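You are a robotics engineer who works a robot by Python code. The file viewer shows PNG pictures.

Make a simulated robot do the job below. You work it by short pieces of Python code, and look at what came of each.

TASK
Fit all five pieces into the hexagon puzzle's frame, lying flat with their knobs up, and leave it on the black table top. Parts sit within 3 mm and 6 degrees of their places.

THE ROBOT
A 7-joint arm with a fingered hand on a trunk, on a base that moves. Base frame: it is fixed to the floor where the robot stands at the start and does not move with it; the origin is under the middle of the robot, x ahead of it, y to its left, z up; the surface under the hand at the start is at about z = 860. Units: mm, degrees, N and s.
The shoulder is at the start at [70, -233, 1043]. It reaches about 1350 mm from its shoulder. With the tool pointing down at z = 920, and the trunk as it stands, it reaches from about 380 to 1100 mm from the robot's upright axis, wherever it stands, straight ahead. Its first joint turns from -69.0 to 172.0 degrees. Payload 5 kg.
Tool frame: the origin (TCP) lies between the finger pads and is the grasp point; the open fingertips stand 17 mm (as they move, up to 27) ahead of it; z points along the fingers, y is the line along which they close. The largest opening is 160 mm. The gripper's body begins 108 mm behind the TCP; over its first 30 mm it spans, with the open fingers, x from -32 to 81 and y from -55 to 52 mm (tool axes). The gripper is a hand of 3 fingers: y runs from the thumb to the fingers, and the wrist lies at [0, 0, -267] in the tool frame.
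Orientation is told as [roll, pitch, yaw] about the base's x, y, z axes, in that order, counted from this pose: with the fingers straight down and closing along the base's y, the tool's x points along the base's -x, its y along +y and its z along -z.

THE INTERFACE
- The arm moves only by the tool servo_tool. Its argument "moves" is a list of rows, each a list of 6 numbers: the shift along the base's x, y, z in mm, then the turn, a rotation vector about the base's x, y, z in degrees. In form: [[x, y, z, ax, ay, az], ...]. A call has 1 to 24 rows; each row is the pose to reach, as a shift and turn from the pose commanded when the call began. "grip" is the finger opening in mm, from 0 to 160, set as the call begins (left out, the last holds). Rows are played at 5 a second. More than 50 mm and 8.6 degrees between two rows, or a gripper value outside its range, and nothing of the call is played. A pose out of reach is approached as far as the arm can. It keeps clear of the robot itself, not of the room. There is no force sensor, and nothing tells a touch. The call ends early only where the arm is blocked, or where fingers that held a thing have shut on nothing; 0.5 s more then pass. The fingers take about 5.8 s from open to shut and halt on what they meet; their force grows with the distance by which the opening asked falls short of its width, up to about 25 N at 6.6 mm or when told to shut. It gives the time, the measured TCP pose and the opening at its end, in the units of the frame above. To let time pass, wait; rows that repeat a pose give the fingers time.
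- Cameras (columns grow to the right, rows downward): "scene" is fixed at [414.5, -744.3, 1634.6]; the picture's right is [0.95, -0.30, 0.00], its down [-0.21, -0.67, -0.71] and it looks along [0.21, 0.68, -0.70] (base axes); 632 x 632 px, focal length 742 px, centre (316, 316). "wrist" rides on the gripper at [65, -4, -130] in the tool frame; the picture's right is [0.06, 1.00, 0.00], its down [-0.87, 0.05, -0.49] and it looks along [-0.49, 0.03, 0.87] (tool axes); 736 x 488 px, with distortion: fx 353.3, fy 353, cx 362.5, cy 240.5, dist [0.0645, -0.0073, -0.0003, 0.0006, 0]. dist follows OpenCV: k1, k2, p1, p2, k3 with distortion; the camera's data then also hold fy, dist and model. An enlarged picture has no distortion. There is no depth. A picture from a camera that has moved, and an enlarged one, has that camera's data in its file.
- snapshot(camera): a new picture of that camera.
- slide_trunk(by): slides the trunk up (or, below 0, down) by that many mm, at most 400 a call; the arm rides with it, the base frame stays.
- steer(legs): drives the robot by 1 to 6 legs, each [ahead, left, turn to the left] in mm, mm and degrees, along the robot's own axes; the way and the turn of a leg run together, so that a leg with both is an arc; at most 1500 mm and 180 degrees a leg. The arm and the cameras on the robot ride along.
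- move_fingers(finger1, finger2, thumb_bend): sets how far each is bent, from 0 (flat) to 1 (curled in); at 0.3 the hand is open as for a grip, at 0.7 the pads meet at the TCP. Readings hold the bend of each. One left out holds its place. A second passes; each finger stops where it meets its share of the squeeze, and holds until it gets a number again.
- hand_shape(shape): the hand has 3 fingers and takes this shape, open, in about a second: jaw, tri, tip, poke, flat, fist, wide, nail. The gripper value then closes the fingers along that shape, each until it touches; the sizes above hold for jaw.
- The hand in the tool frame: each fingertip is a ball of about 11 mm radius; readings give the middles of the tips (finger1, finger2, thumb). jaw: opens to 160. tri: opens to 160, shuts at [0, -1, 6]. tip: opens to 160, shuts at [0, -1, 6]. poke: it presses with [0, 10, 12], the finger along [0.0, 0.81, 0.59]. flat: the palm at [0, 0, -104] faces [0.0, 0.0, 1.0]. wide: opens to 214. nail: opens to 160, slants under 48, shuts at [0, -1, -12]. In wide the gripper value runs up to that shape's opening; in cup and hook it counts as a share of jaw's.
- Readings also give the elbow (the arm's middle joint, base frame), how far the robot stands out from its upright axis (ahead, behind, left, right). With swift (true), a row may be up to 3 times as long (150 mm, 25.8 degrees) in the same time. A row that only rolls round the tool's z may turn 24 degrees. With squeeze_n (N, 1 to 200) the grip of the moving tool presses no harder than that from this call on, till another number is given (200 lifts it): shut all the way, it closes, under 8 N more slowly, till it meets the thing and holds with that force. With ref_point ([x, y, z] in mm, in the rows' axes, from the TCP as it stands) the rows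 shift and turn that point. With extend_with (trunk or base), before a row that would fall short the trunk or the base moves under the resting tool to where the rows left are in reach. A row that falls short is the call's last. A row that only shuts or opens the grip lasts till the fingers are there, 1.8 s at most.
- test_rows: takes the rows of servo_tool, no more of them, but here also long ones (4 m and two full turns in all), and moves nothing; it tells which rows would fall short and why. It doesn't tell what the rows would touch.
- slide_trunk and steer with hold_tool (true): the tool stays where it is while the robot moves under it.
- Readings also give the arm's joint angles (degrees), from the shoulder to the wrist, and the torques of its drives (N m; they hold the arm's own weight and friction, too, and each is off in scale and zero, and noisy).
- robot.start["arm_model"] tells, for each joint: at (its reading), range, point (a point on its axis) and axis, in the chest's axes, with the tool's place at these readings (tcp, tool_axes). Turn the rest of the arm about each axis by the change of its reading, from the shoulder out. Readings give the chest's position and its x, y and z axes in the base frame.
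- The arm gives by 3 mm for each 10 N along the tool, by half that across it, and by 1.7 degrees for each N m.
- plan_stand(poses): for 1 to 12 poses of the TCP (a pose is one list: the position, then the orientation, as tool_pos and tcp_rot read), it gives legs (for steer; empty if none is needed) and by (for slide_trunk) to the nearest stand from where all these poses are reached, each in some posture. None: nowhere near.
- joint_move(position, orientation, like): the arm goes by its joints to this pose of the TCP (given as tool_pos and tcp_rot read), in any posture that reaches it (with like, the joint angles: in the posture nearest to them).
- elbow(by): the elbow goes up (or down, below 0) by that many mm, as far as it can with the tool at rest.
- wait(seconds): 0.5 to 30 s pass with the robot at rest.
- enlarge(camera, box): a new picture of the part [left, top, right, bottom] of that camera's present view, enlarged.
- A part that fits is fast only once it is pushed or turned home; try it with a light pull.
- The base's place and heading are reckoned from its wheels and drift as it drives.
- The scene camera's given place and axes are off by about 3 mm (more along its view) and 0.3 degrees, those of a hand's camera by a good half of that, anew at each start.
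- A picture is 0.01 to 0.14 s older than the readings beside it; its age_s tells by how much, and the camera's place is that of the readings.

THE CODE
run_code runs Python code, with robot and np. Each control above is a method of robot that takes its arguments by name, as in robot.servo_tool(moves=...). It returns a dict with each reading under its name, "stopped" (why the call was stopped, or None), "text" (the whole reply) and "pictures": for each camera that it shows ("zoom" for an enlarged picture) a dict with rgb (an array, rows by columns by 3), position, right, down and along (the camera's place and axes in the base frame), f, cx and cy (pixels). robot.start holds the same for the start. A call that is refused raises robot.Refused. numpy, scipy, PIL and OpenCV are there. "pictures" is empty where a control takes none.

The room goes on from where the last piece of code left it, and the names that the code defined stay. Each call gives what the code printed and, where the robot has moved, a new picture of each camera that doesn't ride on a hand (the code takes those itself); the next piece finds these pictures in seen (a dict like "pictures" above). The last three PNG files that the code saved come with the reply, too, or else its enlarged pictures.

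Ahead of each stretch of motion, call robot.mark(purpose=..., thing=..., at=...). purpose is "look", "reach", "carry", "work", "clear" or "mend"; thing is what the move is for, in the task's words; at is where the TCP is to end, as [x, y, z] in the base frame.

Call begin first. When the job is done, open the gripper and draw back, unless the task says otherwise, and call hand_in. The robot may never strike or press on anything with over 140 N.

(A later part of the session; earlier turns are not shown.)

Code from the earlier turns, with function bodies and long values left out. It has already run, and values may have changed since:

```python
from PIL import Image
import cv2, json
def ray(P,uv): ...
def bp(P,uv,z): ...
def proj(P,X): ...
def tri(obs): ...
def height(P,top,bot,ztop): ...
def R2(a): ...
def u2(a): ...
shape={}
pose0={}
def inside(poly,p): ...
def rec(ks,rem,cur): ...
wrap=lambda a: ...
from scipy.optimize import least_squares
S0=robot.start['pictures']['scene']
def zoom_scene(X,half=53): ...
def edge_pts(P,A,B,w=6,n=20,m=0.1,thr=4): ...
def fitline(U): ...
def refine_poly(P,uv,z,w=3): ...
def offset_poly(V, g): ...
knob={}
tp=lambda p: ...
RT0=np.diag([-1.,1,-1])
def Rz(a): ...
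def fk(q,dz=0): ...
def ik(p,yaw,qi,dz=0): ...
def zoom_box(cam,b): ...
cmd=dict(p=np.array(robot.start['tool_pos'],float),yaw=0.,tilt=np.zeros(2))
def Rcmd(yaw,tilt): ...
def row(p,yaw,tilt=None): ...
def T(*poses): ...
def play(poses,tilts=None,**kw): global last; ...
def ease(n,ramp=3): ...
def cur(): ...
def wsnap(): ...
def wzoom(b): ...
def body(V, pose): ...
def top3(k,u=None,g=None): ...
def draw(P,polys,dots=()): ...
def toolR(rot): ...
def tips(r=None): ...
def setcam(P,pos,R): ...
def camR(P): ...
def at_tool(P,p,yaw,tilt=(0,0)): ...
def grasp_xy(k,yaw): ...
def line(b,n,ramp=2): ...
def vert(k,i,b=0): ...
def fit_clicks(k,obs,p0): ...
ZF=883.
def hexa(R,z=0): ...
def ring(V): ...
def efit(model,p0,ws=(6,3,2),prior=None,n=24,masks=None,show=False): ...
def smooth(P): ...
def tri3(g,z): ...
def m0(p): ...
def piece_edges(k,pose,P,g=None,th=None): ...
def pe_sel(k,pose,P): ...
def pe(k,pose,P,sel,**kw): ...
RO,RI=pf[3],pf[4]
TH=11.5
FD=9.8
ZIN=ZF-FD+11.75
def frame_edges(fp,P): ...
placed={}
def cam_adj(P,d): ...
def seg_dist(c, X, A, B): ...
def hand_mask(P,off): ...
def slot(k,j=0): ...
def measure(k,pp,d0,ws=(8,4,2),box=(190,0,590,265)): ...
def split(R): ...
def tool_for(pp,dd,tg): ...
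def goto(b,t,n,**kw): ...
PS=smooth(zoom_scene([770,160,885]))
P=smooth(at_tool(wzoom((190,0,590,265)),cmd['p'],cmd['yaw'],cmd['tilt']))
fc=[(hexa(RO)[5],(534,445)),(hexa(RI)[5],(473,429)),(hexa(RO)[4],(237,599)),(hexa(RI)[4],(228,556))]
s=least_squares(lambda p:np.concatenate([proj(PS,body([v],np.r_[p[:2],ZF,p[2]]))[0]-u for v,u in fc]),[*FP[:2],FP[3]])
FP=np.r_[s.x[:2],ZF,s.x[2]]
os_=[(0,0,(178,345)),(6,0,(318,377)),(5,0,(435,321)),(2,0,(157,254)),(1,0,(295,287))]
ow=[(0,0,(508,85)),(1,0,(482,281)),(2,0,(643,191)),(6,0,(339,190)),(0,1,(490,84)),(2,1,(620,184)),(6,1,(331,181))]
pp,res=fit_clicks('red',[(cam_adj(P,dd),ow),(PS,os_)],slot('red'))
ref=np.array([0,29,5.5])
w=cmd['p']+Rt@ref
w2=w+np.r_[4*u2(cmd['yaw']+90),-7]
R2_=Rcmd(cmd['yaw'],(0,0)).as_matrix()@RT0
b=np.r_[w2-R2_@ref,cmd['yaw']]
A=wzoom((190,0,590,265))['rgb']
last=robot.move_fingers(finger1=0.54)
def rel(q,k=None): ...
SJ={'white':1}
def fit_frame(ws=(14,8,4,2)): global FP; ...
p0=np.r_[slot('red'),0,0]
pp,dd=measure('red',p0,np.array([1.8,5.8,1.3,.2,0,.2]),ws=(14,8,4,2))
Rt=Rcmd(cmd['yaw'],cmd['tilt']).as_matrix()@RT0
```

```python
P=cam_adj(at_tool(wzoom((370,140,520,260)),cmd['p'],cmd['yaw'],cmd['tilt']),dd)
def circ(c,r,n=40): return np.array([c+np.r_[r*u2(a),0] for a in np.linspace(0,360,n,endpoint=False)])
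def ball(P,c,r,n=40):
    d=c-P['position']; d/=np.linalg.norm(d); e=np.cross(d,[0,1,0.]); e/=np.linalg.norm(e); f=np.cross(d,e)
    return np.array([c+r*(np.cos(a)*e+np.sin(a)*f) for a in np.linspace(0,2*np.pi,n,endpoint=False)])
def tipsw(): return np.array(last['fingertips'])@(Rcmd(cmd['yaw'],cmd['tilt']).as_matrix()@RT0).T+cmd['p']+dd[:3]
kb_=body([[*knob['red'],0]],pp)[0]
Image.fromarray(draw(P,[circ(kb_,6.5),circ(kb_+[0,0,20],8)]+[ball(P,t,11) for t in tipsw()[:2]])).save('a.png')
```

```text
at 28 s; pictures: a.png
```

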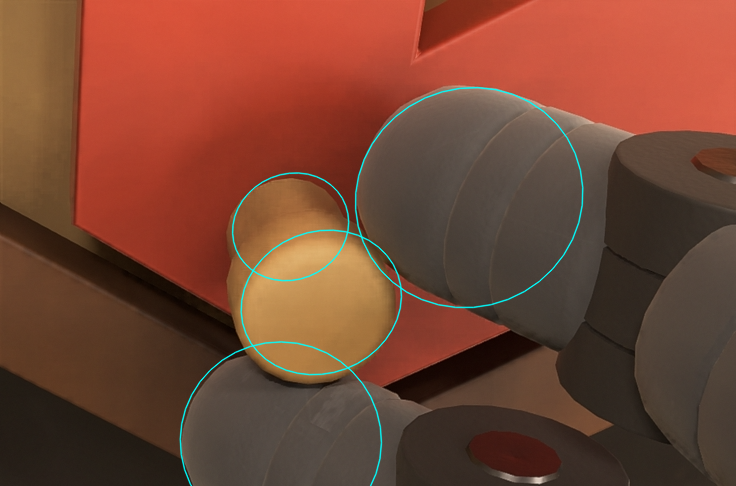

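```python
a=cur(); xt=u2(a[3]+180); yt=u2(a[3]+90)
sh=[(-2,5,1),(-1,16,3),(8,27,3),(20,34,3),(27,43,3),(27.5,49,3),(24.5,50,3),(22,50.4,3),(20,50.7,3),(18.8,50.9,3)]
path=[a+np.r_[x*xt+y*yt,z,0] for x,y,z in sh]
robot.mark(purpose='mend',thing='red piece',at=[float(x) for x in path[-1][:3]])
play(path)
fit_frame()
pp,dd=measure('red',np.r_[slot('red'),0,0],dd,ws=(14,8,4,2)); print(rel(pp,'red'))
```

```text
cmd [766.49 182.19 906.24] 17.29 | {'stopped': None, 'time': 30.7, 'tool_pos': [766.3, 183.2, 907.4], 'tcp_rot': [0.2, 0.1, 17.4], 'finger_gap': 55.4, 'fingertips': [[14.9, 42.6, 6.5], [-14.7, 28.0, 6.7], [-0.3, -25.8, 5.7]], 'joint angles': [124.6, -0.7, -114.4, 83.5, -69.2, 36.9, 66.2], 'joint torques': [49.27, 14.99, 11.8, -15.45, 0.37, 0.53, -0.43]}
  pts [320] inl 269 med 0.23
frame [729.66 161.09 883.    20.94]
  pts [101, 144, 200] inl 411 med 0.22
piece [772.43 174.97 885.1   21.78   0.13  -0.33] tool offset [ 1.44  5.3   0.5   0.58 -0.28  0.16]
[-1.28  0.1   0.15  0.84  0.13 -0.33]
at 31 s; pictures: scene, c.png, a.png, b.png
```

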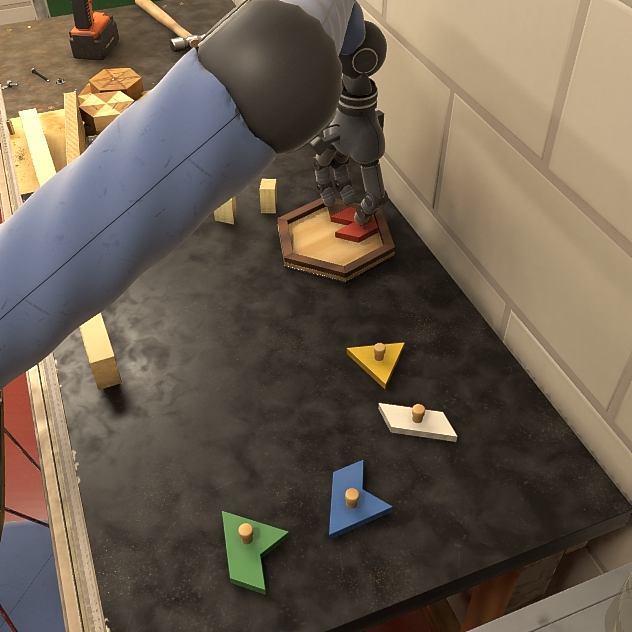

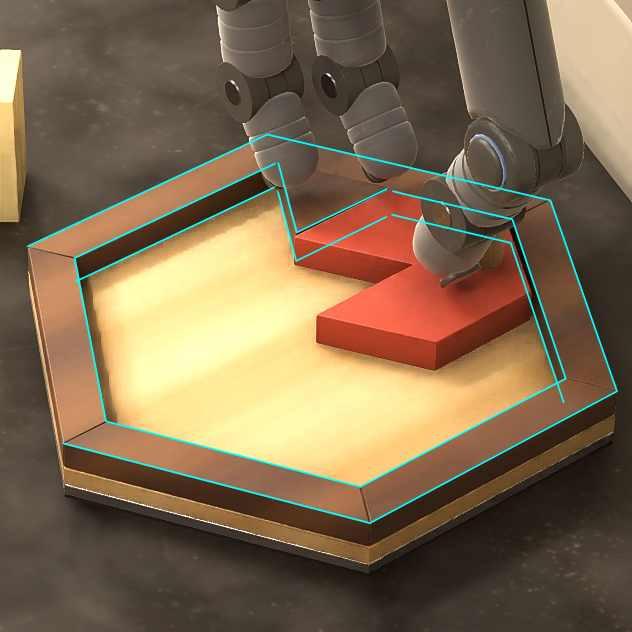

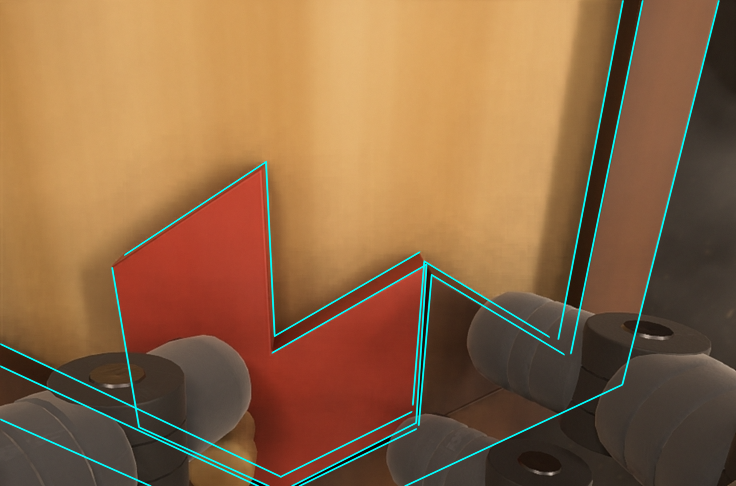

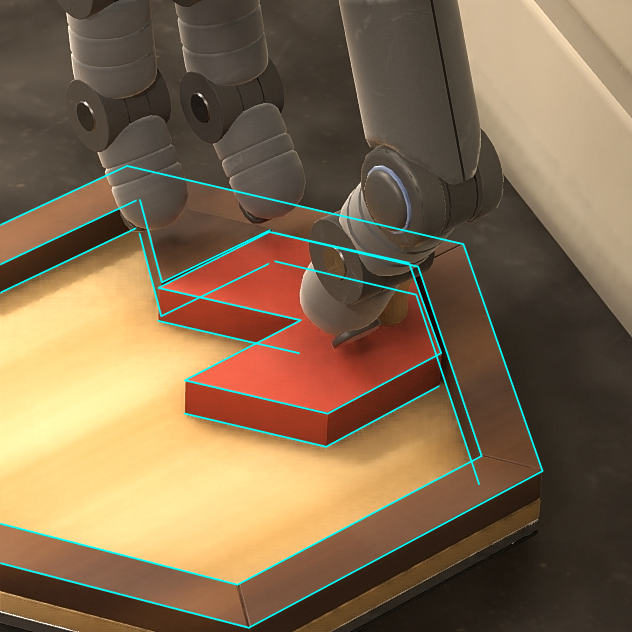

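```python
b=cur()+np.r_[2.3*u2(FP[3]-5),0,0]
play(line(b,2))
pp,dd=measure('red',np.r_[slot('red'),0,0],dd,ws=(10,6,3,2)); print(rel(pp,'red'))
```

```text
cmd [768.7  182.82 906.24] 17.29 | {'stopped': None, 'time': 31.2, 'tool_pos': [767.2, 185.0, 907.1], 'tcp_rot': [0.2, 0.1, 17.4], 'finger_gap': 55.5, 'fingertips': [[14.9, 42.6, 6.5], [-14.7, 28.0, 6.7], [-0.3, -25.8, 5.7]], 'joint angles': [124.6, -0.9, -114.5, 83.1, -69.3, 37.1, 66.0], 'joint torques': [49.78, 15.22, 10.06, -15.53, 0.26, 0.6, -0.43]}
  pts [67, 138, 198] inl 380 med 0.24
piece [773.9  175.24 885.44  23.15   0.1   -0.35] tool offset [ 0.85  5.38  1.85  0.78 -0.31  0.08]
[ 0.18 -0.17  0.49  2.21  0.1  -0.35]
at 31 s; pictures: scene, a.png, b.png
```

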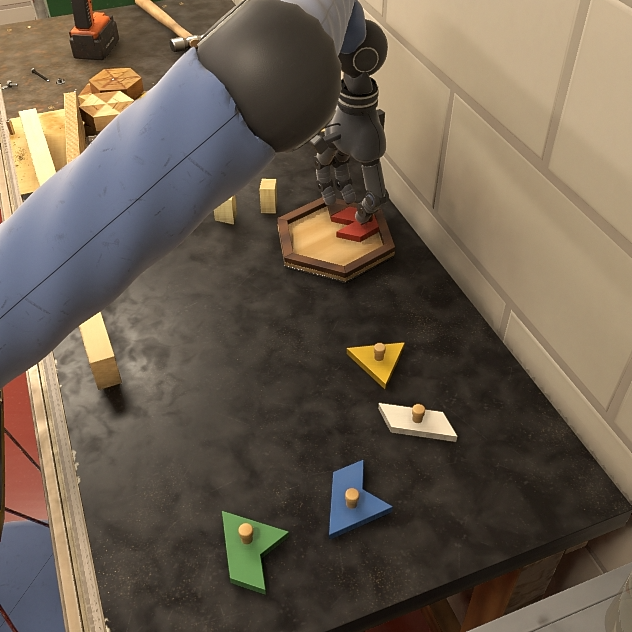

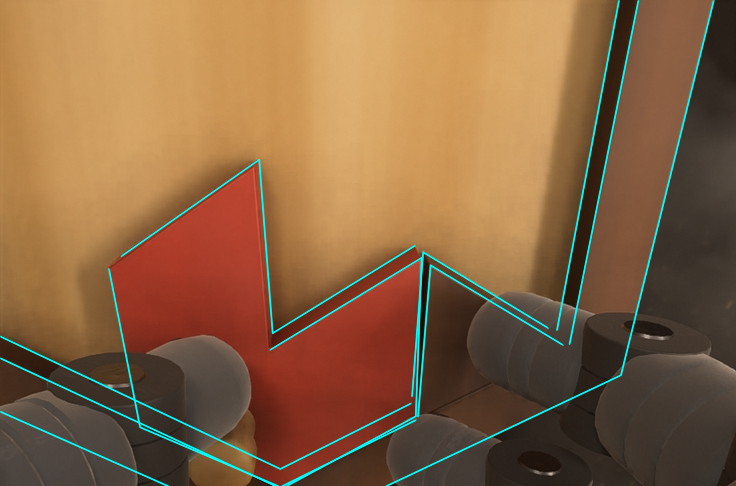

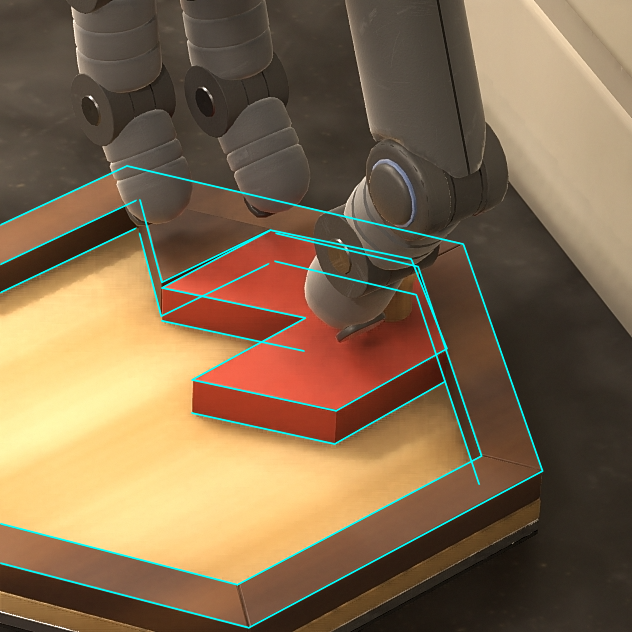

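```python
from scipy.interpolate import PchipInterpolator
def transit(b,up=32,back=(0,0),arc=10,vmax=42,wmax=8):
    a=cur(); b=np.array(b,float)
    n=int(np.ceil(max(np.linalg.norm(b[:2]-a[:2])/vmax,abs(b[3]-a[3])/wmax)))+2
    a1=a+[*back,up,0]; s=ease(n,3)
    lift=[a+np.r_[np.array(back)*min(1,f*6),up*f,0] for f in(.12,.4,.75)]
    tr=a1+(b-a1)*s[:,None]; tr[:,2]+=arc*np.sin(np.pi*s).clip(0)**.7
    return np.vstack([lift,tr])
def knob_world(k,q,h=0): return body([[*knob[k],h]],q)[0]
P0={k:np.r_[pose0[k][0],873,pose0[k][1],0,0] for k in shape}
yaw=8.5; kw=knob_world('blue',P0['blue'])
b=np.r_[grasp_xy(kw[:2]-[1,3],yaw),932,yaw]
path=transit(b,up=30,back=-3*u2(FP[3])); print(len(path))
robot.mark(purpose='reach',thing='blue piece',at=[float(b[0]),float(b[1]),895])
play(path,grip=28)
placed['red']=pp
PS=zoom_scene(P0['blue'][:3]); P=at_tool(wzoom((190,0,590,265)),cmd['p'],cmd['yaw'])
Image.fromarray(draw(cam_adj(P,np.array([1,3,0,0,0,0.])),[body(top3('blue'),P0['blue'])])).save('a.png')
```

```text
18
cmd [ 591.17 -320.79  932.  ] 8.5 | {'stopped': None, 'time': 35.3, 'tool_pos': [591.2, -320.6, 932.5], 'tcp_rot': [0.1, 0.1, 8.5], 'finger_gap': 28.3, 'fingertips': [[14.4, 23.7, 5.8], [-14.2, 24.5, 5.5], [-0.3, -25.8, 5.7]], 'joint angles': [145.8, 49.9, -129.2, 125.2, -76.9, 30.8, 58.2], 'joint torques': [30.92, -16.33, 12.38, -12.86, 0.3, 0.5, -0.46]}
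at 35 s; pictures: scene, a.png
```

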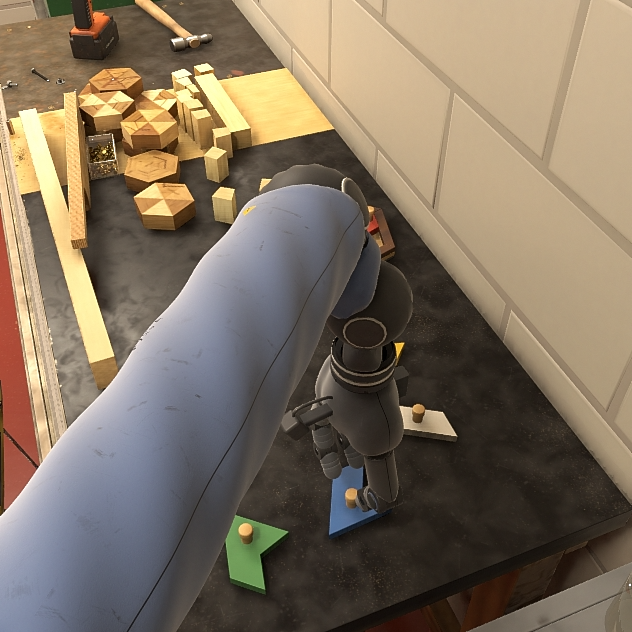

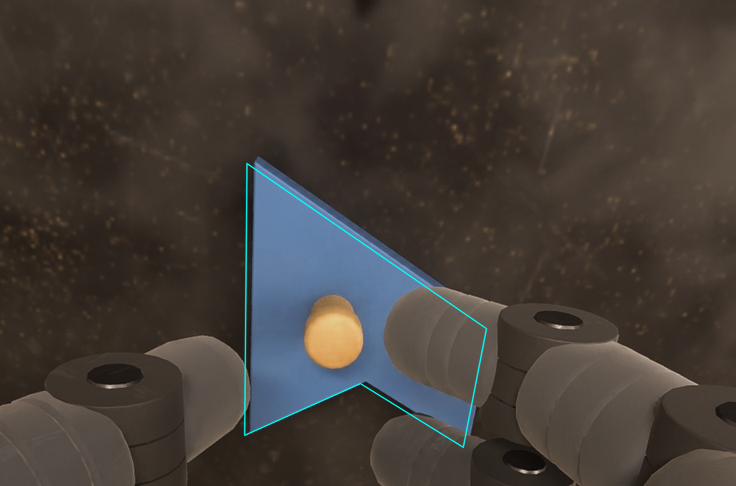

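```python
def knob_fit(P,c0,zc):
    """centre of the knob head from its outline on the side away from the camera"""
    smooth(P); c=np.array(c0[:2],float)
    for w in (8,4,2):
        d=c-P['position'][:2]; a0=np.degrees(np.arctan2(d[1],d[0])); Q=[]
        for a in a0+np.arange(-90,91,6):
            A=np.r_[c+8*u2(a)-.3*u2(a+90),zc];B=np.r_[c+8*u2(a)+.3*u2(a+90),zc]
            e=edge_pts(P,A,B,w=w,n=1,m=.5)
            if len(e): Q.append(bp(P,e[0,1:3],zc)[0,:2])
        Q=np.array(Q); s=least_squares(lambda p:np.linalg.norm(Q-p[:2],axis=1)-8,c,loss='cauchy',f_scale=.2); c=s.x
    return c,np.median(abs(s.fun))
def look_piece(k,q0,ws=(16,8,4,2),free_tilt=False):
    P=smooth(at_tool(wzoom((190,0,590,265)),cmd['p'],cmd['yaw'],cmd['tilt'])); sel=pe_sel(k,q0,P)
    q=efit(lambda p:[(P,pe(k,p,P,sel))],q0[:6] if free_tilt else q0[:4],ws=ws,masks=[hand_mask(P,np.zeros(3))],n=40)
    c,e=knob_fit(P,knob_world(k,q,20),q[2]+20)
    print('piece',q,'knob',c,round(e,2),'in piece',R2(-q[3])@(c-q[:2]),knob[k],'in tool',(np.r_[c,q[2]+22]-cmd['p'])@(Rcmd(cmd['yaw'],cmd['tilt']).as_matrix()@RT0))
    Image.fromarray(draw(P,[np.array(e) for e in pe(k,q,P,sel)]+[circ(np.r_[c,q[2]+20],8)])).save('a.png')
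    return np.r_[q,0,0][:6],c
def grasp_xy(k,yaw): return np.array(k[:2])-3.2*u2(yaw+90)-1.0*u2(yaw+180)
q,c=look_piece('blue',P0['blue']-[1,0,0,0,0,0])
```

```text
pts [135] inl 135 med 0.12
piece [ 593.1  -309.36  872.43 -111.74] knob [ 590.21 -316.96] 0.03 in piece [8.13 0.13] [ 7.91 -0.29] in tool [ 0.38  3.94 37.57]
at 35 s; pictures: a.png
```

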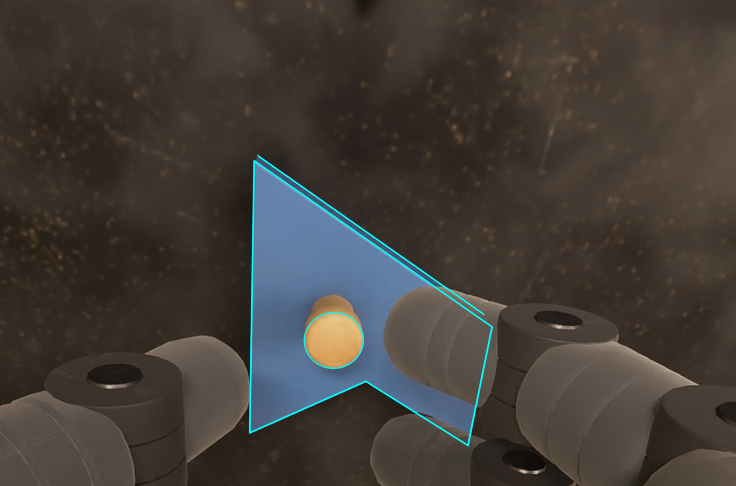

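```python
knob['blue']=R2(-q[3])@(c-q[:2])
g=np.r_[grasp_xy(c,yaw),q[2]+21.5,yaw]
play(line(g,5))
q,c=look_piece('blue',q)
e=grasp_xy(c,yaw)-cmd['p'][:2]; print('err',e)
if np.linalg.norm(e)<1.3:
    play([cur()],grip=3,squeeze_n=5)
    q1,c1=look_piece('blue',q,free_tilt=True)
    Image.fromarray(wzoom([320,160,440,250])['rgb']).save('b.png')
```

```text
cmd [ 591.67 -319.97  893.93] 8.5 | {'stopped': None, 'time': 36.7, 'tool_pos': [591.8, -319.8, 892.7], 'tcp_rot': [0.0, 0.2, 8.5], 'finger_gap': 28.3, 'fingertips': [[14.4, 23.7, 5.8], [-14.2, 24.5, 5.5], [-0.3, -25.8, 5.7]], 'joint angles': [142.9, 50.2, -130.2, 126.6, -74.5, 27.1, 59.8], 'joint torques': [31.64, -15.67, 11.73, -12.99, 0.31, 0.64, -0.6]}
  pts [96] inl 96 med 0.11
piece [ 592.46 -310.37  873.44 -111.73] knob [ 589.79 -318.06] 0.03 in piece [8.13 0.36] [8.13 0.13] in tool [ 1.58  2.17 -1.51]
err [-0.42 -1.1 ]
cmd [ 591.67 -319.97  893.93] 8.5 | {'stopped': None, 'time': 38.4, 'tool_pos': [591.7, -319.9, 892.8], 'tcp_rot': [0.0, 0.2, 8.5], 'finger_gap': 3.0, 'fingertips': [[14.8, 12.2, 5.7], [-15.5, 12.6, 6.5], [-0.3, -12.3, 4.6]], 'joint angles': [142.9, 50.2, -130.2, 126.6, -74.5, 27.1, 59.8], 'joint torques': [33.55, -14.31, 11.81, -12.18, 0.36, 0.74, -0.46]}
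  pts [59] inl 59 med 0.05
piece [ 594.88 -309.04  867.29 -111.21   -0.99  -10.87] knob [ 594.1  -314.96] 0.07 in piece [5.8  1.42] [8.13 0.13] in tool [-3.14  4.6   4.64]
at 38 s; pictures: scene, a.png, b.png
```

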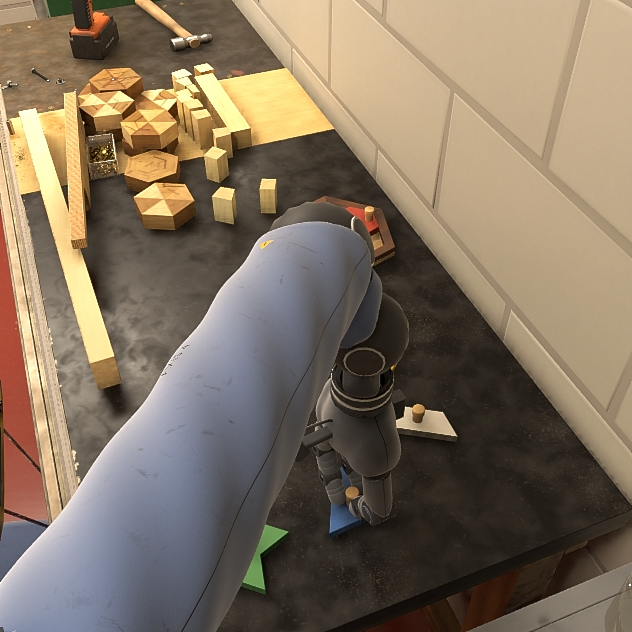

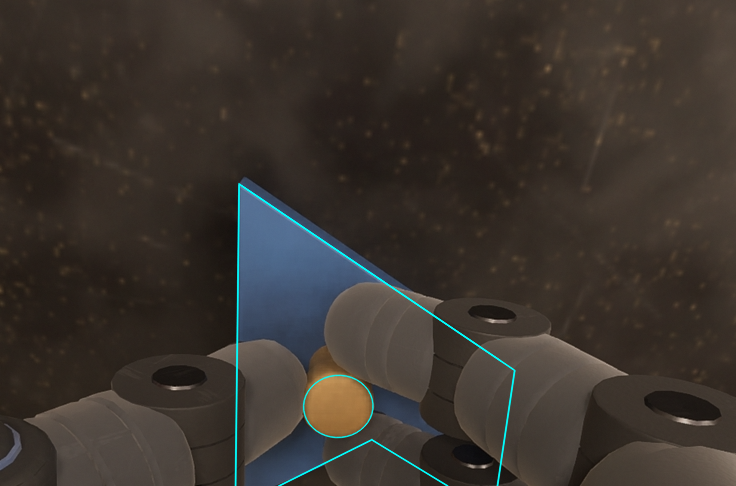

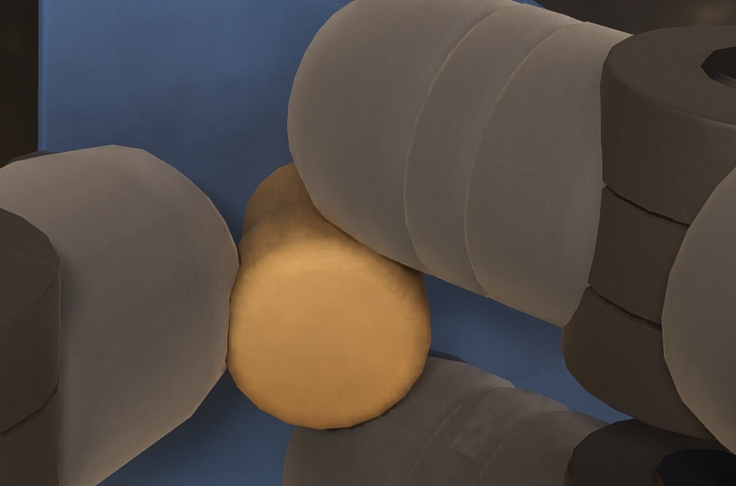

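```python
q1,c1=look_piece('blue',q)
A=wzoom((250,80,510,252))['rgb']
ks=knob_world('blue',slot('blue'))
robot.mark(purpose='carry',thing='blue piece',at=[float(ks[0])-1,float(ks[1])-8,905])
a=cur(); play([a+[0,0,z,0] for z in(3,10,20,30)])
B=wzoom((250,80,510,252))['rgb']
Image.fromarray(np.vstack([A,B])).save('a.png'); Image.fromarray(zoom_scene(P0['blue'][:3]+[0,0,30])['rgb']).save('b.png')
```

```text
pts [59] inl 59 med 0.06
piece [ 593.44 -308.47  873.93 -111.66] knob [ 590.5  -316.11] 0.03 in piece [8.19 0.09] [8.13 0.13] in tool [ 0.59  3.99 -2.  ]
cmd [ 591.67 -319.97  923.93] 8.5 | {'stopped': None, 'time': 39.7, 'tool_pos': [590.5, -318.7, 925.4], 'tcp_rot': [0.0, 0.1, 8.6], 'finger_gap': 2.7, 'fingertips': [[15.2, 12.4, 7.4], [-15.5, 12.6, 6.5], [0.3, -12.3, 5.4]], 'joint angles': [144.9, 50.0, -128.8, 125.5, -76.8, 30.0, 58.7], 'joint torques': [30.79, -16.21, 10.75, -13.62, 0.37, 0.73, -0.54]}
at 40 s; pictures: scene, a.png, b.png
```

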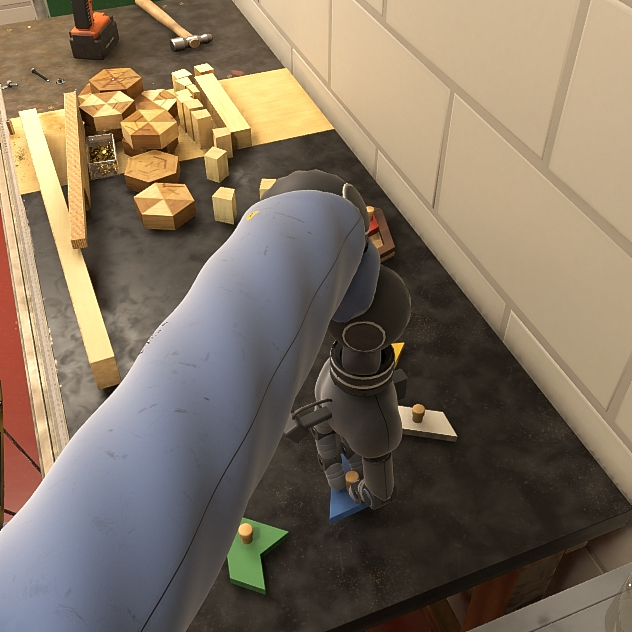

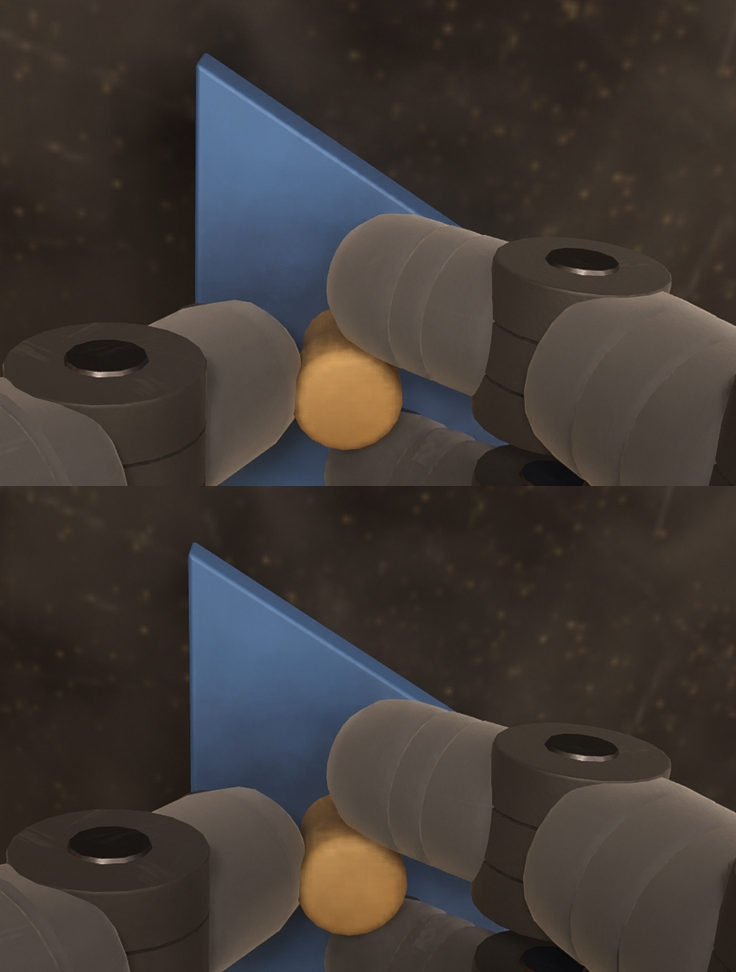

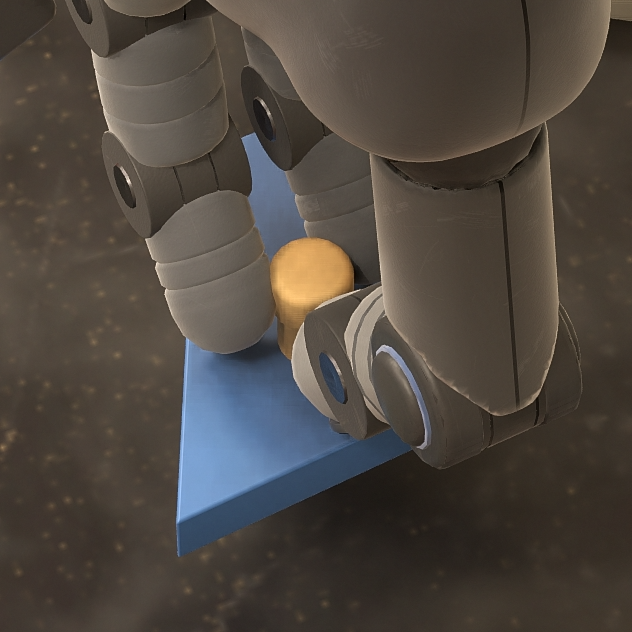

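```python
def carry(b,t=(0,0),zc=948,vmax=40,wmax=8):
    a=cur(); b=np.array(b,float)
    n=int(np.ceil(max(np.linalg.norm(b[:2]-a[:2])/vmax,abs(b[3]-a[3])/wmax)))+3
    s=ease(n,4); tr=a+(b-a)*s[:,None]; i=np.arange(1,n+1)
    sm=lambda x:(lambda y:y*y*(3-2*y))(np.clip(x,0,1))
    tr[:,2]=a[2]+(zc-a[2])*sm(i/4)+(b[2]-zc)*sm((i-(n-4))/4)
    return play(tr,tilts=[cmd['tilt']+(np.array(t)-cmd['tilt'])*x for x in s])
def knob_edges(k,pose,P,angs):
    c=np.r_[knob[k],20]; return [tuple(body([c+np.r_[8*u2(a)-.4*u2(a+90),0],c+np.r_[8*u2(a)+.4*u2(a+90),0]],pose)) for a in angs]
DD0=np.array([1.6,5.7,1.3,.25,0,.2])
q1h=q1+[0,0,30,0,0,0]
tg=np.r_[slot('blue'),0,0]; tg[:2]+=R2(FP[3])@[-4.5,-.6]; tg[2]=903
b,t=tool_for(q1h,np.zeros(6),tg-np.r_[DD0[:3],0,0,0]); print(b,t)
carry(b)
Image.fromarray(draw(cam_adj(at_tool(wzoom((190,0,590,265)),cmd['p'],cmd['yaw']),DD0),[body(top3('blue'),tg),body(hexa(RI),FP)])).save('a.png')
Image.fromarray(draw(zoom_scene(tg[:3]),[body(top3('blue'),tg)])).save('b.png')
```

```text
[717.51 172.55 921.7   21.1 ] [0. 0.]
cmd [717.51 172.55 921.7 ] 21.1 | {'stopped': None, 'time': 43.3, 'tool_pos': [717.5, 174.2, 923.6], 'tcp_rot': [-0.1, 0.3, 21.1], 'finger_gap': 2.9, 'fingertips': [[15.0, 10.7, 6.3], [-15.5, 12.6, 6.5], [-0.4, -12.1, 3.5]], 'joint angles': [129.2, 1.2, -114.9, 91.9, -64.9, 38.3, 69.6], 'joint torques': [45.88, 16.85, 10.7, -15.63, 0.39, 0.5, -0.57]}
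at 43 s; pictures: scene, a.png, b.png
```

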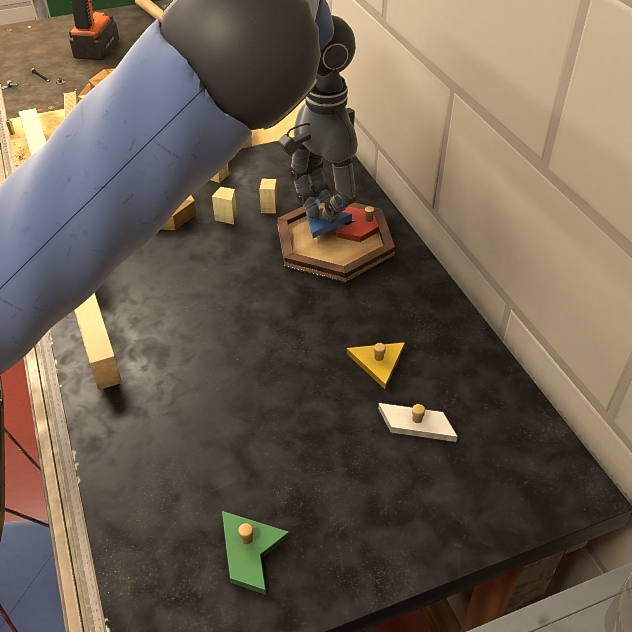

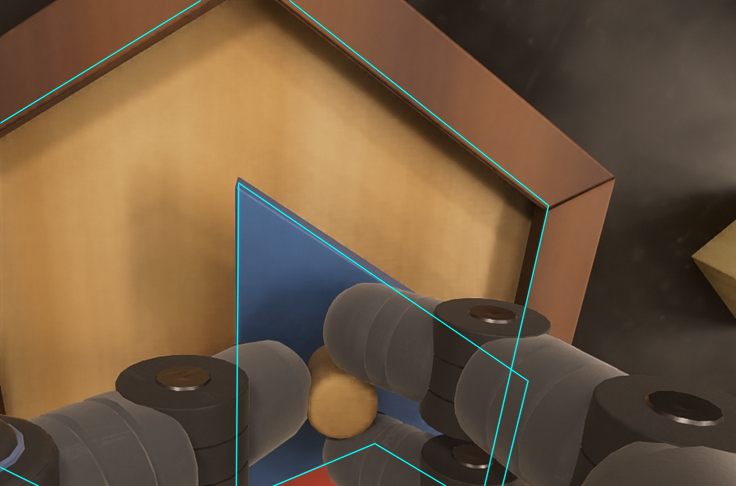

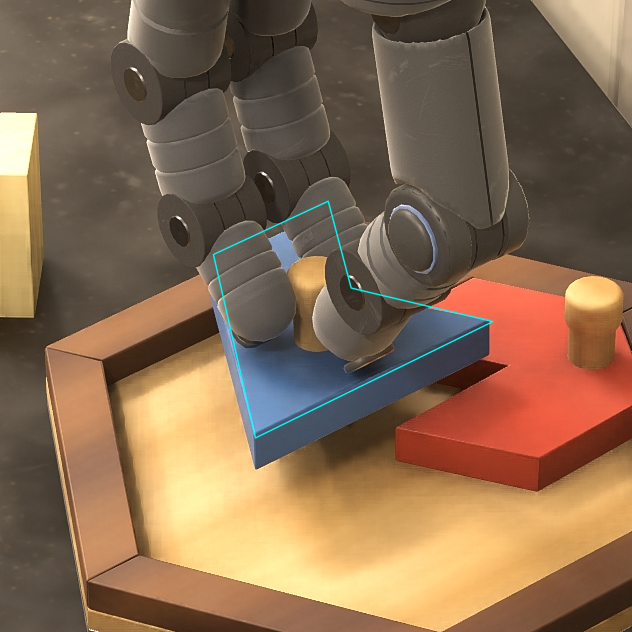

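```python
def efit(model,p0,ws=(6,3,2),prior=None,n=24,masks=None):
    p=np.array(p0,float)
    for w in ws:
        obs=[]
        for vi,(P,E) in enumerate(model(p)):
            L=[]
            for ei,(A,B) in enumerate(E):
                e=edge_pts(P,A,B,w=w,n=n,m=.06,thr=2.5) if np.linalg.norm(B-A)>2 else edge_pts(P,A,B,w=w,n=1,m=.5,thr=2.5)
                if len(e) and masks and masks[vi] is not None: e=e[masks[vi](e[:,1:3],A+(B-A)*e[:,:1])]
                L.append(np.c_[np.full(len(e),ei),e])
            obs.append(np.vstack(L))
        def f(p):
            out=[]
            for (P,E),o in zip(model(p),obs):
                if not len(o): continue
                E=np.array(E); ei=o[:,0].astype(int); A=E[ei,0];B=E[ei,1]; X=A+(B-A)*o[:,1:2]
                u=proj(P,X); t=proj(P,X+(B-A)*1e-3)-u; t/=np.linalg.norm(t,axis=1)[:,None]
                d=o[:,2:4]-u; out.append(d[:,0]*t[:,1]-d[:,1]*t[:,0])
            if prior: out.append(np.tile(prior(p)/4,16))
            return np.concatenate(out)
        s=least_squares(f,p,loss='cauchy',f_scale=max(.5,w/5)); p=s.x
    m=sum(len(o) for o in obs); r=s.fun[:m]; ix=np.cumsum([0]+[len(o) for o in obs])
    print('  pts',[(int((abs(r[a:b])<.8).sum()),int(b-a)) for a,b in zip(ix,ix[1:])],'med',round(float(np.median(abs(r))),2))
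    return p
def poly_mask(P,k,pp):
    Tp,Bt,_=piece_edges(k,pp,P); pt=[proj(P,X).astype(np.float32) for X in(Tp,Bt,(Tp+Bt)/2)]
    return lambda uv,X:np.array([all(cv2.pointPolygonTest(c,(float(u[0]),float(u[1])),True)<-4 for c in pt) for u in uv])
def kang(k,pp,P,half):
    d=knob_world(k,pp,20)[:2]-P['position'][:2]; return np.degrees(np.arctan2(d[1],d[0]))-pp[3]+np.arange(-half,half+1,5)
def measure(k,pp,d0,ws=(8,4,2),box=(170,0,570,265),scene=True):
    P=smooth(at_tool(wzoom(box),cmd['p'],cmd['yaw'],cmd['tilt'])); PS=smooth(zoom_scene(pp[:3]))
    Q=cam_adj(P,d0); FE=frame_edges(FP,Q)
    sw=pe_sel(k,pp,Q); ss=pe_sel(k,pp,PS); aw=kang(k,pp,Q,85)
    def model(p):
        Q=cam_adj(P,p[6:]); return [(Q,FE),(Q,pe(k,p[:6],Q,sw)),(Q,knob_edges(k,p[:6],Q,aw))]+([(PS,pe(k,p[:6],PS,ss))] if scene else [])
    mw=hand_mask(Q,d0[:3]); pm=poly_mask(Q,k,pp)
    p=efit(model,np.r_[pp,d0],ws=ws,prior=lambda p:(p[9:11]-[.15,0.05])*8,masks=[lambda uv,X:mw(uv,X)&pm(uv,X),mw,None,hand_mask(PS,d0[:3])],n=32)
    M=model(p)
    Image.fromarray(draw(M[0][0],[np.array(e) for e in M[0][1]+M[1][1]+M[2][1]])).save('a.png')
    Image.fromarray(draw(PS,[np.array(e) for e in pe(k,p[:6],PS,ss)]+[body(top3(j),q) for j,q in placed.items() if j!=k]+[circ(knob_world(k,p[:6],20),8)])).save('b.png')
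    print('piece',p[:6],'rel',rel(p[:6],k),'tool offset',p[6:]); return p[:6],p[6:]
def refit(j,held=None,ws=(8,4,2)):
    q=placed[j]; q=np.r_[q[:2],ZIN,q[3]]; PS=smooth(zoom_scene(q[:3])); sel=pe_sel(j,q,PS); hm=hand_mask(PS,dd[:3]); ms=[hm]
    if held: ms.append(poly_mask(PS,*held))
    oth=[proj(PS,body(top3(o),qq)).astype(np.float32) for o,qq in placed.items() if o!=j]+[proj(PS,body(tri3(.7,2),FP)).astype(np.float32)]
    inn=proj(PS,body(hexa(RI),FP)).astype(np.float32)
    ms.append(lambda uv,X:np.array([x[2]>ZIN-2 or (cv2.pointPolygonTest(inn,(float(u[0]),float(u[1])),True)>3 and all(cv2.pointPolygonTest(c,(float(u[0]),float(u[1])),True)<-3 for c in oth)) for u,x in zip(uv,X)]))
    p=efit(lambda p:[(PS,pe(j,np.r_[p[:2],ZIN,p[2]],PS,sel))],[*q[:2],q[3]],ws=ws,masks=[lambda uv,X:np.all([m(uv,X) for m in ms],0)])
    placed[j]=np.r_[p[:2],ZIN,p[2],0,0]; print(j,'rel',rel(placed[j],j))
def gaps(k,q):
    """smallest signed gap of the piece's bottom outline to each neighbour"""
    def dense(V): return np.vstack([A+(B-A)*np.linspace(0,1,60)[:,None] for A,B in ring(V)])
    V=body(top3(k,g=.3)-[0,0,TH],q)[:,:2]
    def sd(poly,X): c=(poly-FP[:2]).astype(np.float32); return np.array([cv2.pointPolygonTest(c,(float(x[0]),float(x[1])),True) for x in X-FP[:2]])
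    out={}
    for j in range(6):
        g=RI*np.sqrt(3)/2-.1-((V-FP[:2])@u2(FP[3]+30+60*j)).max()
        if g<8: out['w%d'%wrap(30+60*j)]=g
    for j,W in [('tri',body(tri3(.4,0),FP)[:,:2])]+[(j,body(top3(j,g=.3),qq)[:,:2]) for j,qq in placed.items() if j!=k]:
        g=min(-sd(W,dense(V)).max(),-sd(V,dense(W)).max())
        if g<8: out[j]=g
    return {a:round(float(b),2) for a,b in out.items()}
dd=DD0.copy()
fit_frame(ws=(4,2))
refit('red',('blue',tg))
pp,dd=measure('blue',tg,DD0,ws=(10,6,3,2)); print(gaps('blue',pp))
```

```text
pts [(189, 206)] med 0.22
frame [729.59 161.09 883.    21.04]
  pts [(126, 161)] med 0.27
red rel [0.42 0.16 0.   2.55 0.   0.  ]
  pts [(79, 80), (45, 45), (33, 35), (73, 78)] med 0.24
piece [717.24 189.21 902.47 261.51  -3.66  -0.34] rel [-5.63 -0.85 17.52  0.47 -3.66 -0.34] tool offset [0.56 5.31 1.59 0.1  0.03 0.26]
{'w30': 7.62, 'w90': 2.63, 'tri': 5.11, 'red': -0.3}
at 43 s; pictures: c.png, a.png, b.png
```

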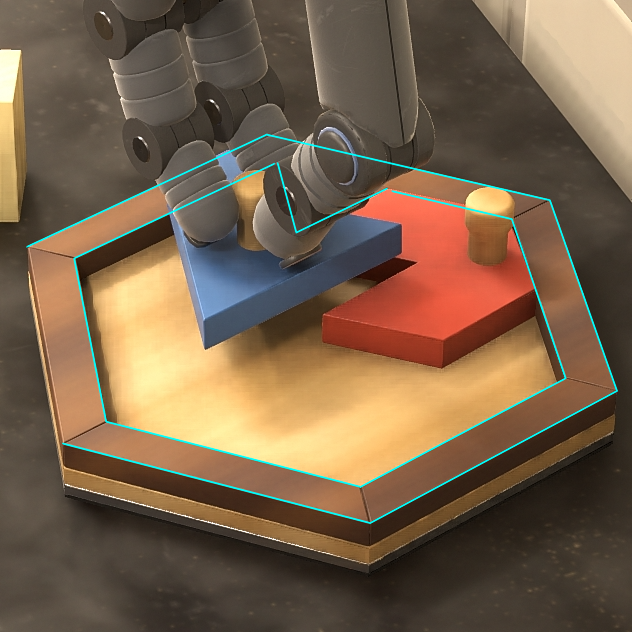

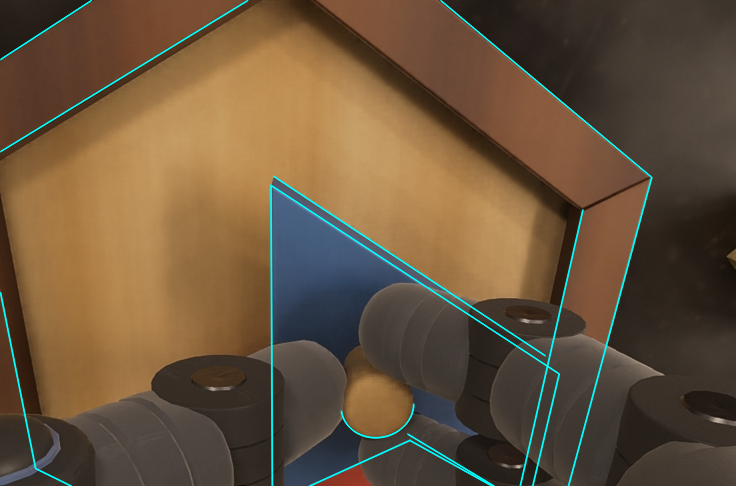

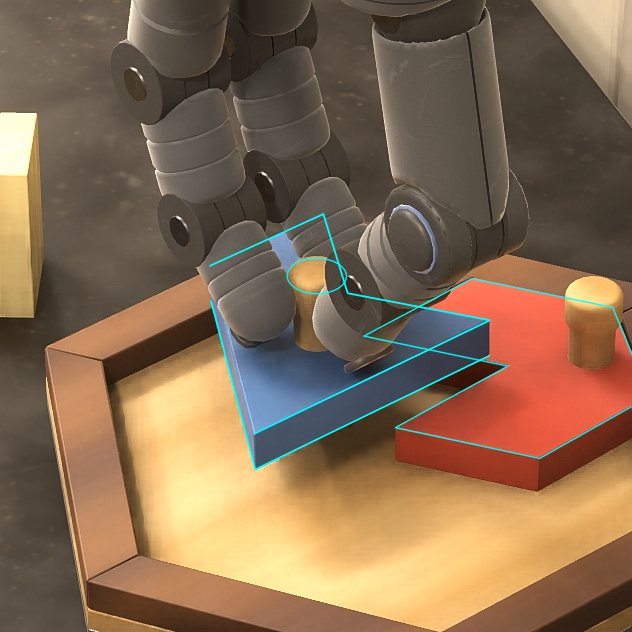

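```python
def tgt(k,dx,dy,dyaw,z,t=(0,0)):
    tg=np.r_[slot(k,SJ.get(k,0)),t]; tg[:2]+=R2(FP[3])@[dx,dy]; tg[3]+=dyaw; tg[2]=z; return tg
for a in (0,.5,1):
    print(a,gaps('blue',tgt('blue',-6,.2,a,898)))
tg=tgt('blue',-6,.1,.5,898.5)
b,t=tool_for(pp,dd,tg); print(b,t)
goto(b,t,4)
pp,dd=measure('blue',tg,dd,ws=(10,6,3,2)); print(gaps('blue',pp))
```

```text
0 {'w30': 6.67, 'w90': 1.08, 'tri': 6.0, 'red': 1.13}
0.5 {'w30': 6.82, 'w90': 0.75, 'tri': 6.13, 'red': 1.45}
1 {'w30': 6.98, 'w90': 0.43, 'tri': 6.06, 'red': 1.76}
[716.95 171.99 916.96  21.13] [3.66 0.34]
cmd [716.95 171.99 916.96] 21.13 | {'stopped': None, 'time': 44.3, 'tool_pos': [717.7, 173.4, 919.0], 'tcp_rot': [3.4, -0.9, 21.0], 'finger_gap': 2.9, 'fingertips': [[15.0, 10.7, 6.3], [-15.5, 12.6, 6.5], [-0.4, -12.1, 3.5]], 'joint angles': [127.7, 3.9, -113.5, 93.5, -62.7, 36.4, 70.8], 'joint torques': [46.33, 13.47, 11.29, -15.78, 0.64, 0.77, -0.41]}
  pts [(37, 37), (43, 43), (34, 35), (57, 70)] med 0.16
piece [717.43 190.34 899.34 261.56   0.2   -0.01] rel [-5.05  0.14 14.39  0.52  0.2  -0.01] tool offset [1.51 5.69 2.22 0.17 0.05 0.2 ]
{'w30': 6.01, 'w90': 0.76, 'tri': 5.29, 'red': 1.4}
at 44 s; pictures: scene, a.png, b.png
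```

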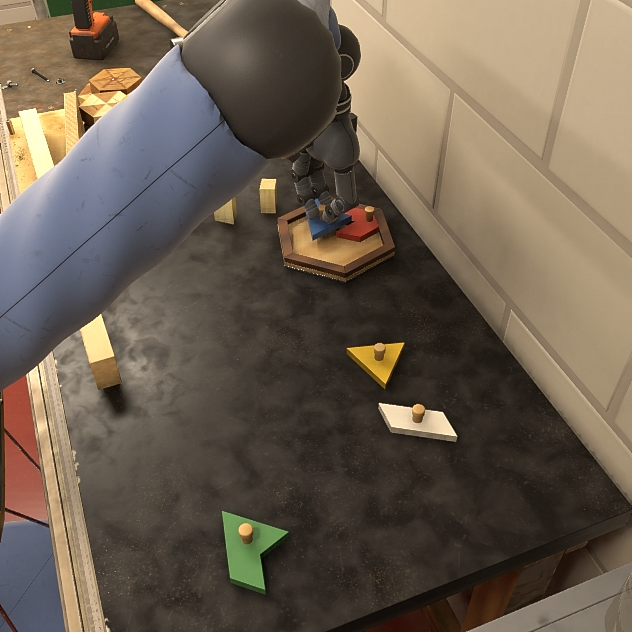

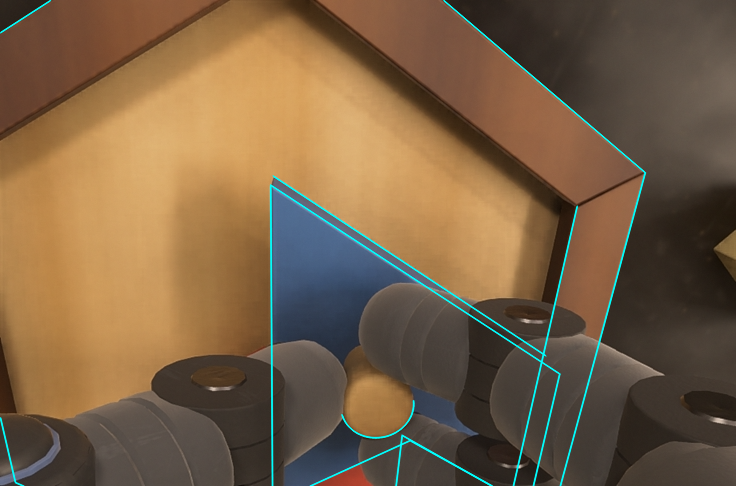

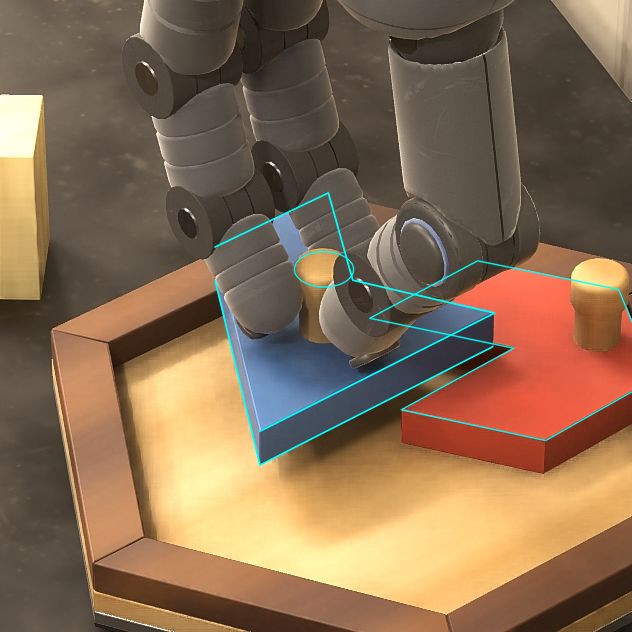

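```python
def frame_edges(fp,P):
    o=body(hexa(RO),fp); i=body(hexa(RI),fp); ib=body(hexa(RI,-FD),fp); t=body(tri3(.7,2),fp); E=[]
    c=P['position']; pl=[(body(top3(j),q)[:,:2]).astype(np.float32) for j,q in placed.items()]
    near=lambda X:any(cv2.pointPolygonTest(p,(float(X[0]),float(X[1])),True)>-7 for p in pl)
    for j in range(6):
        N=np.r_[u2(fp[3]+30+60*j),0]; j2=(j+1)%6
        v=N@(c-o[j])/np.linalg.norm(c-o[j])
        if v<0.005 or v>.15: E.append((o[j],o[j2]))
        v=-N@(c-i[j])/np.linalg.norm(c-i[j])
        for h in ((0,) if j==0 else (0,1)):
            A=i[j]+(i[j2]-i[j])*h/2; B=A+(i[j2]-i[j])/2
            if near((A+B)/2): continue
            if v<0 or v>.12: E.append((A,B))
            if v>0.02: E.append((A-[0,0,FD],B-[0,0,FD]))
    return E
tg=tgt('blue',-5.3,-.15,.5,892.3,pp[4:])
b,t=tool_for(pp,dd,tg); print(b,t)
goto(b,t,3)
pp,dd=measure('blue',tg,dd,ws=(8,4,2)); print(gaps('blue',pp))
```

```text
[716.82 171.63 909.92  21.1 ] [3.66 0.34]
cmd [716.82 171.63 909.92] 21.1 | {'stopped': None, 'time': 45.3, 'tool_pos': [716.6, 172.0, 911.6], 'tcp_rot': [3.4, -0.9, 21.0], 'finger_gap': 2.9, 'fingertips': [[15.0, 10.7, 6.3], [-15.5, 12.6, 6.5], [-0.4, -12.1, 3.5]], 'joint angles': [127.2, 4.0, -113.5, 94.0, -62.5, 35.7, 71.1], 'joint torques': [47.75, 13.6, 11.58, -15.78, 0.6, 0.63, -0.49]}
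  pts [(137, 152), (47, 47), (34, 35), (23, 71)] med 0.17
piece [717.23 189.61 892.46 261.56   0.47   0.32] rel [-5.5  -0.47  7.51  0.52  0.47  0.32] tool offset [1.46 5.16 2.52 0.24 0.1  0.09]
{'w30': 6.7, 'w90': 1.3, 'tri': 5.45, 'red': 0.89}
at 45 s; pictures: scene, a.png, b.png
```

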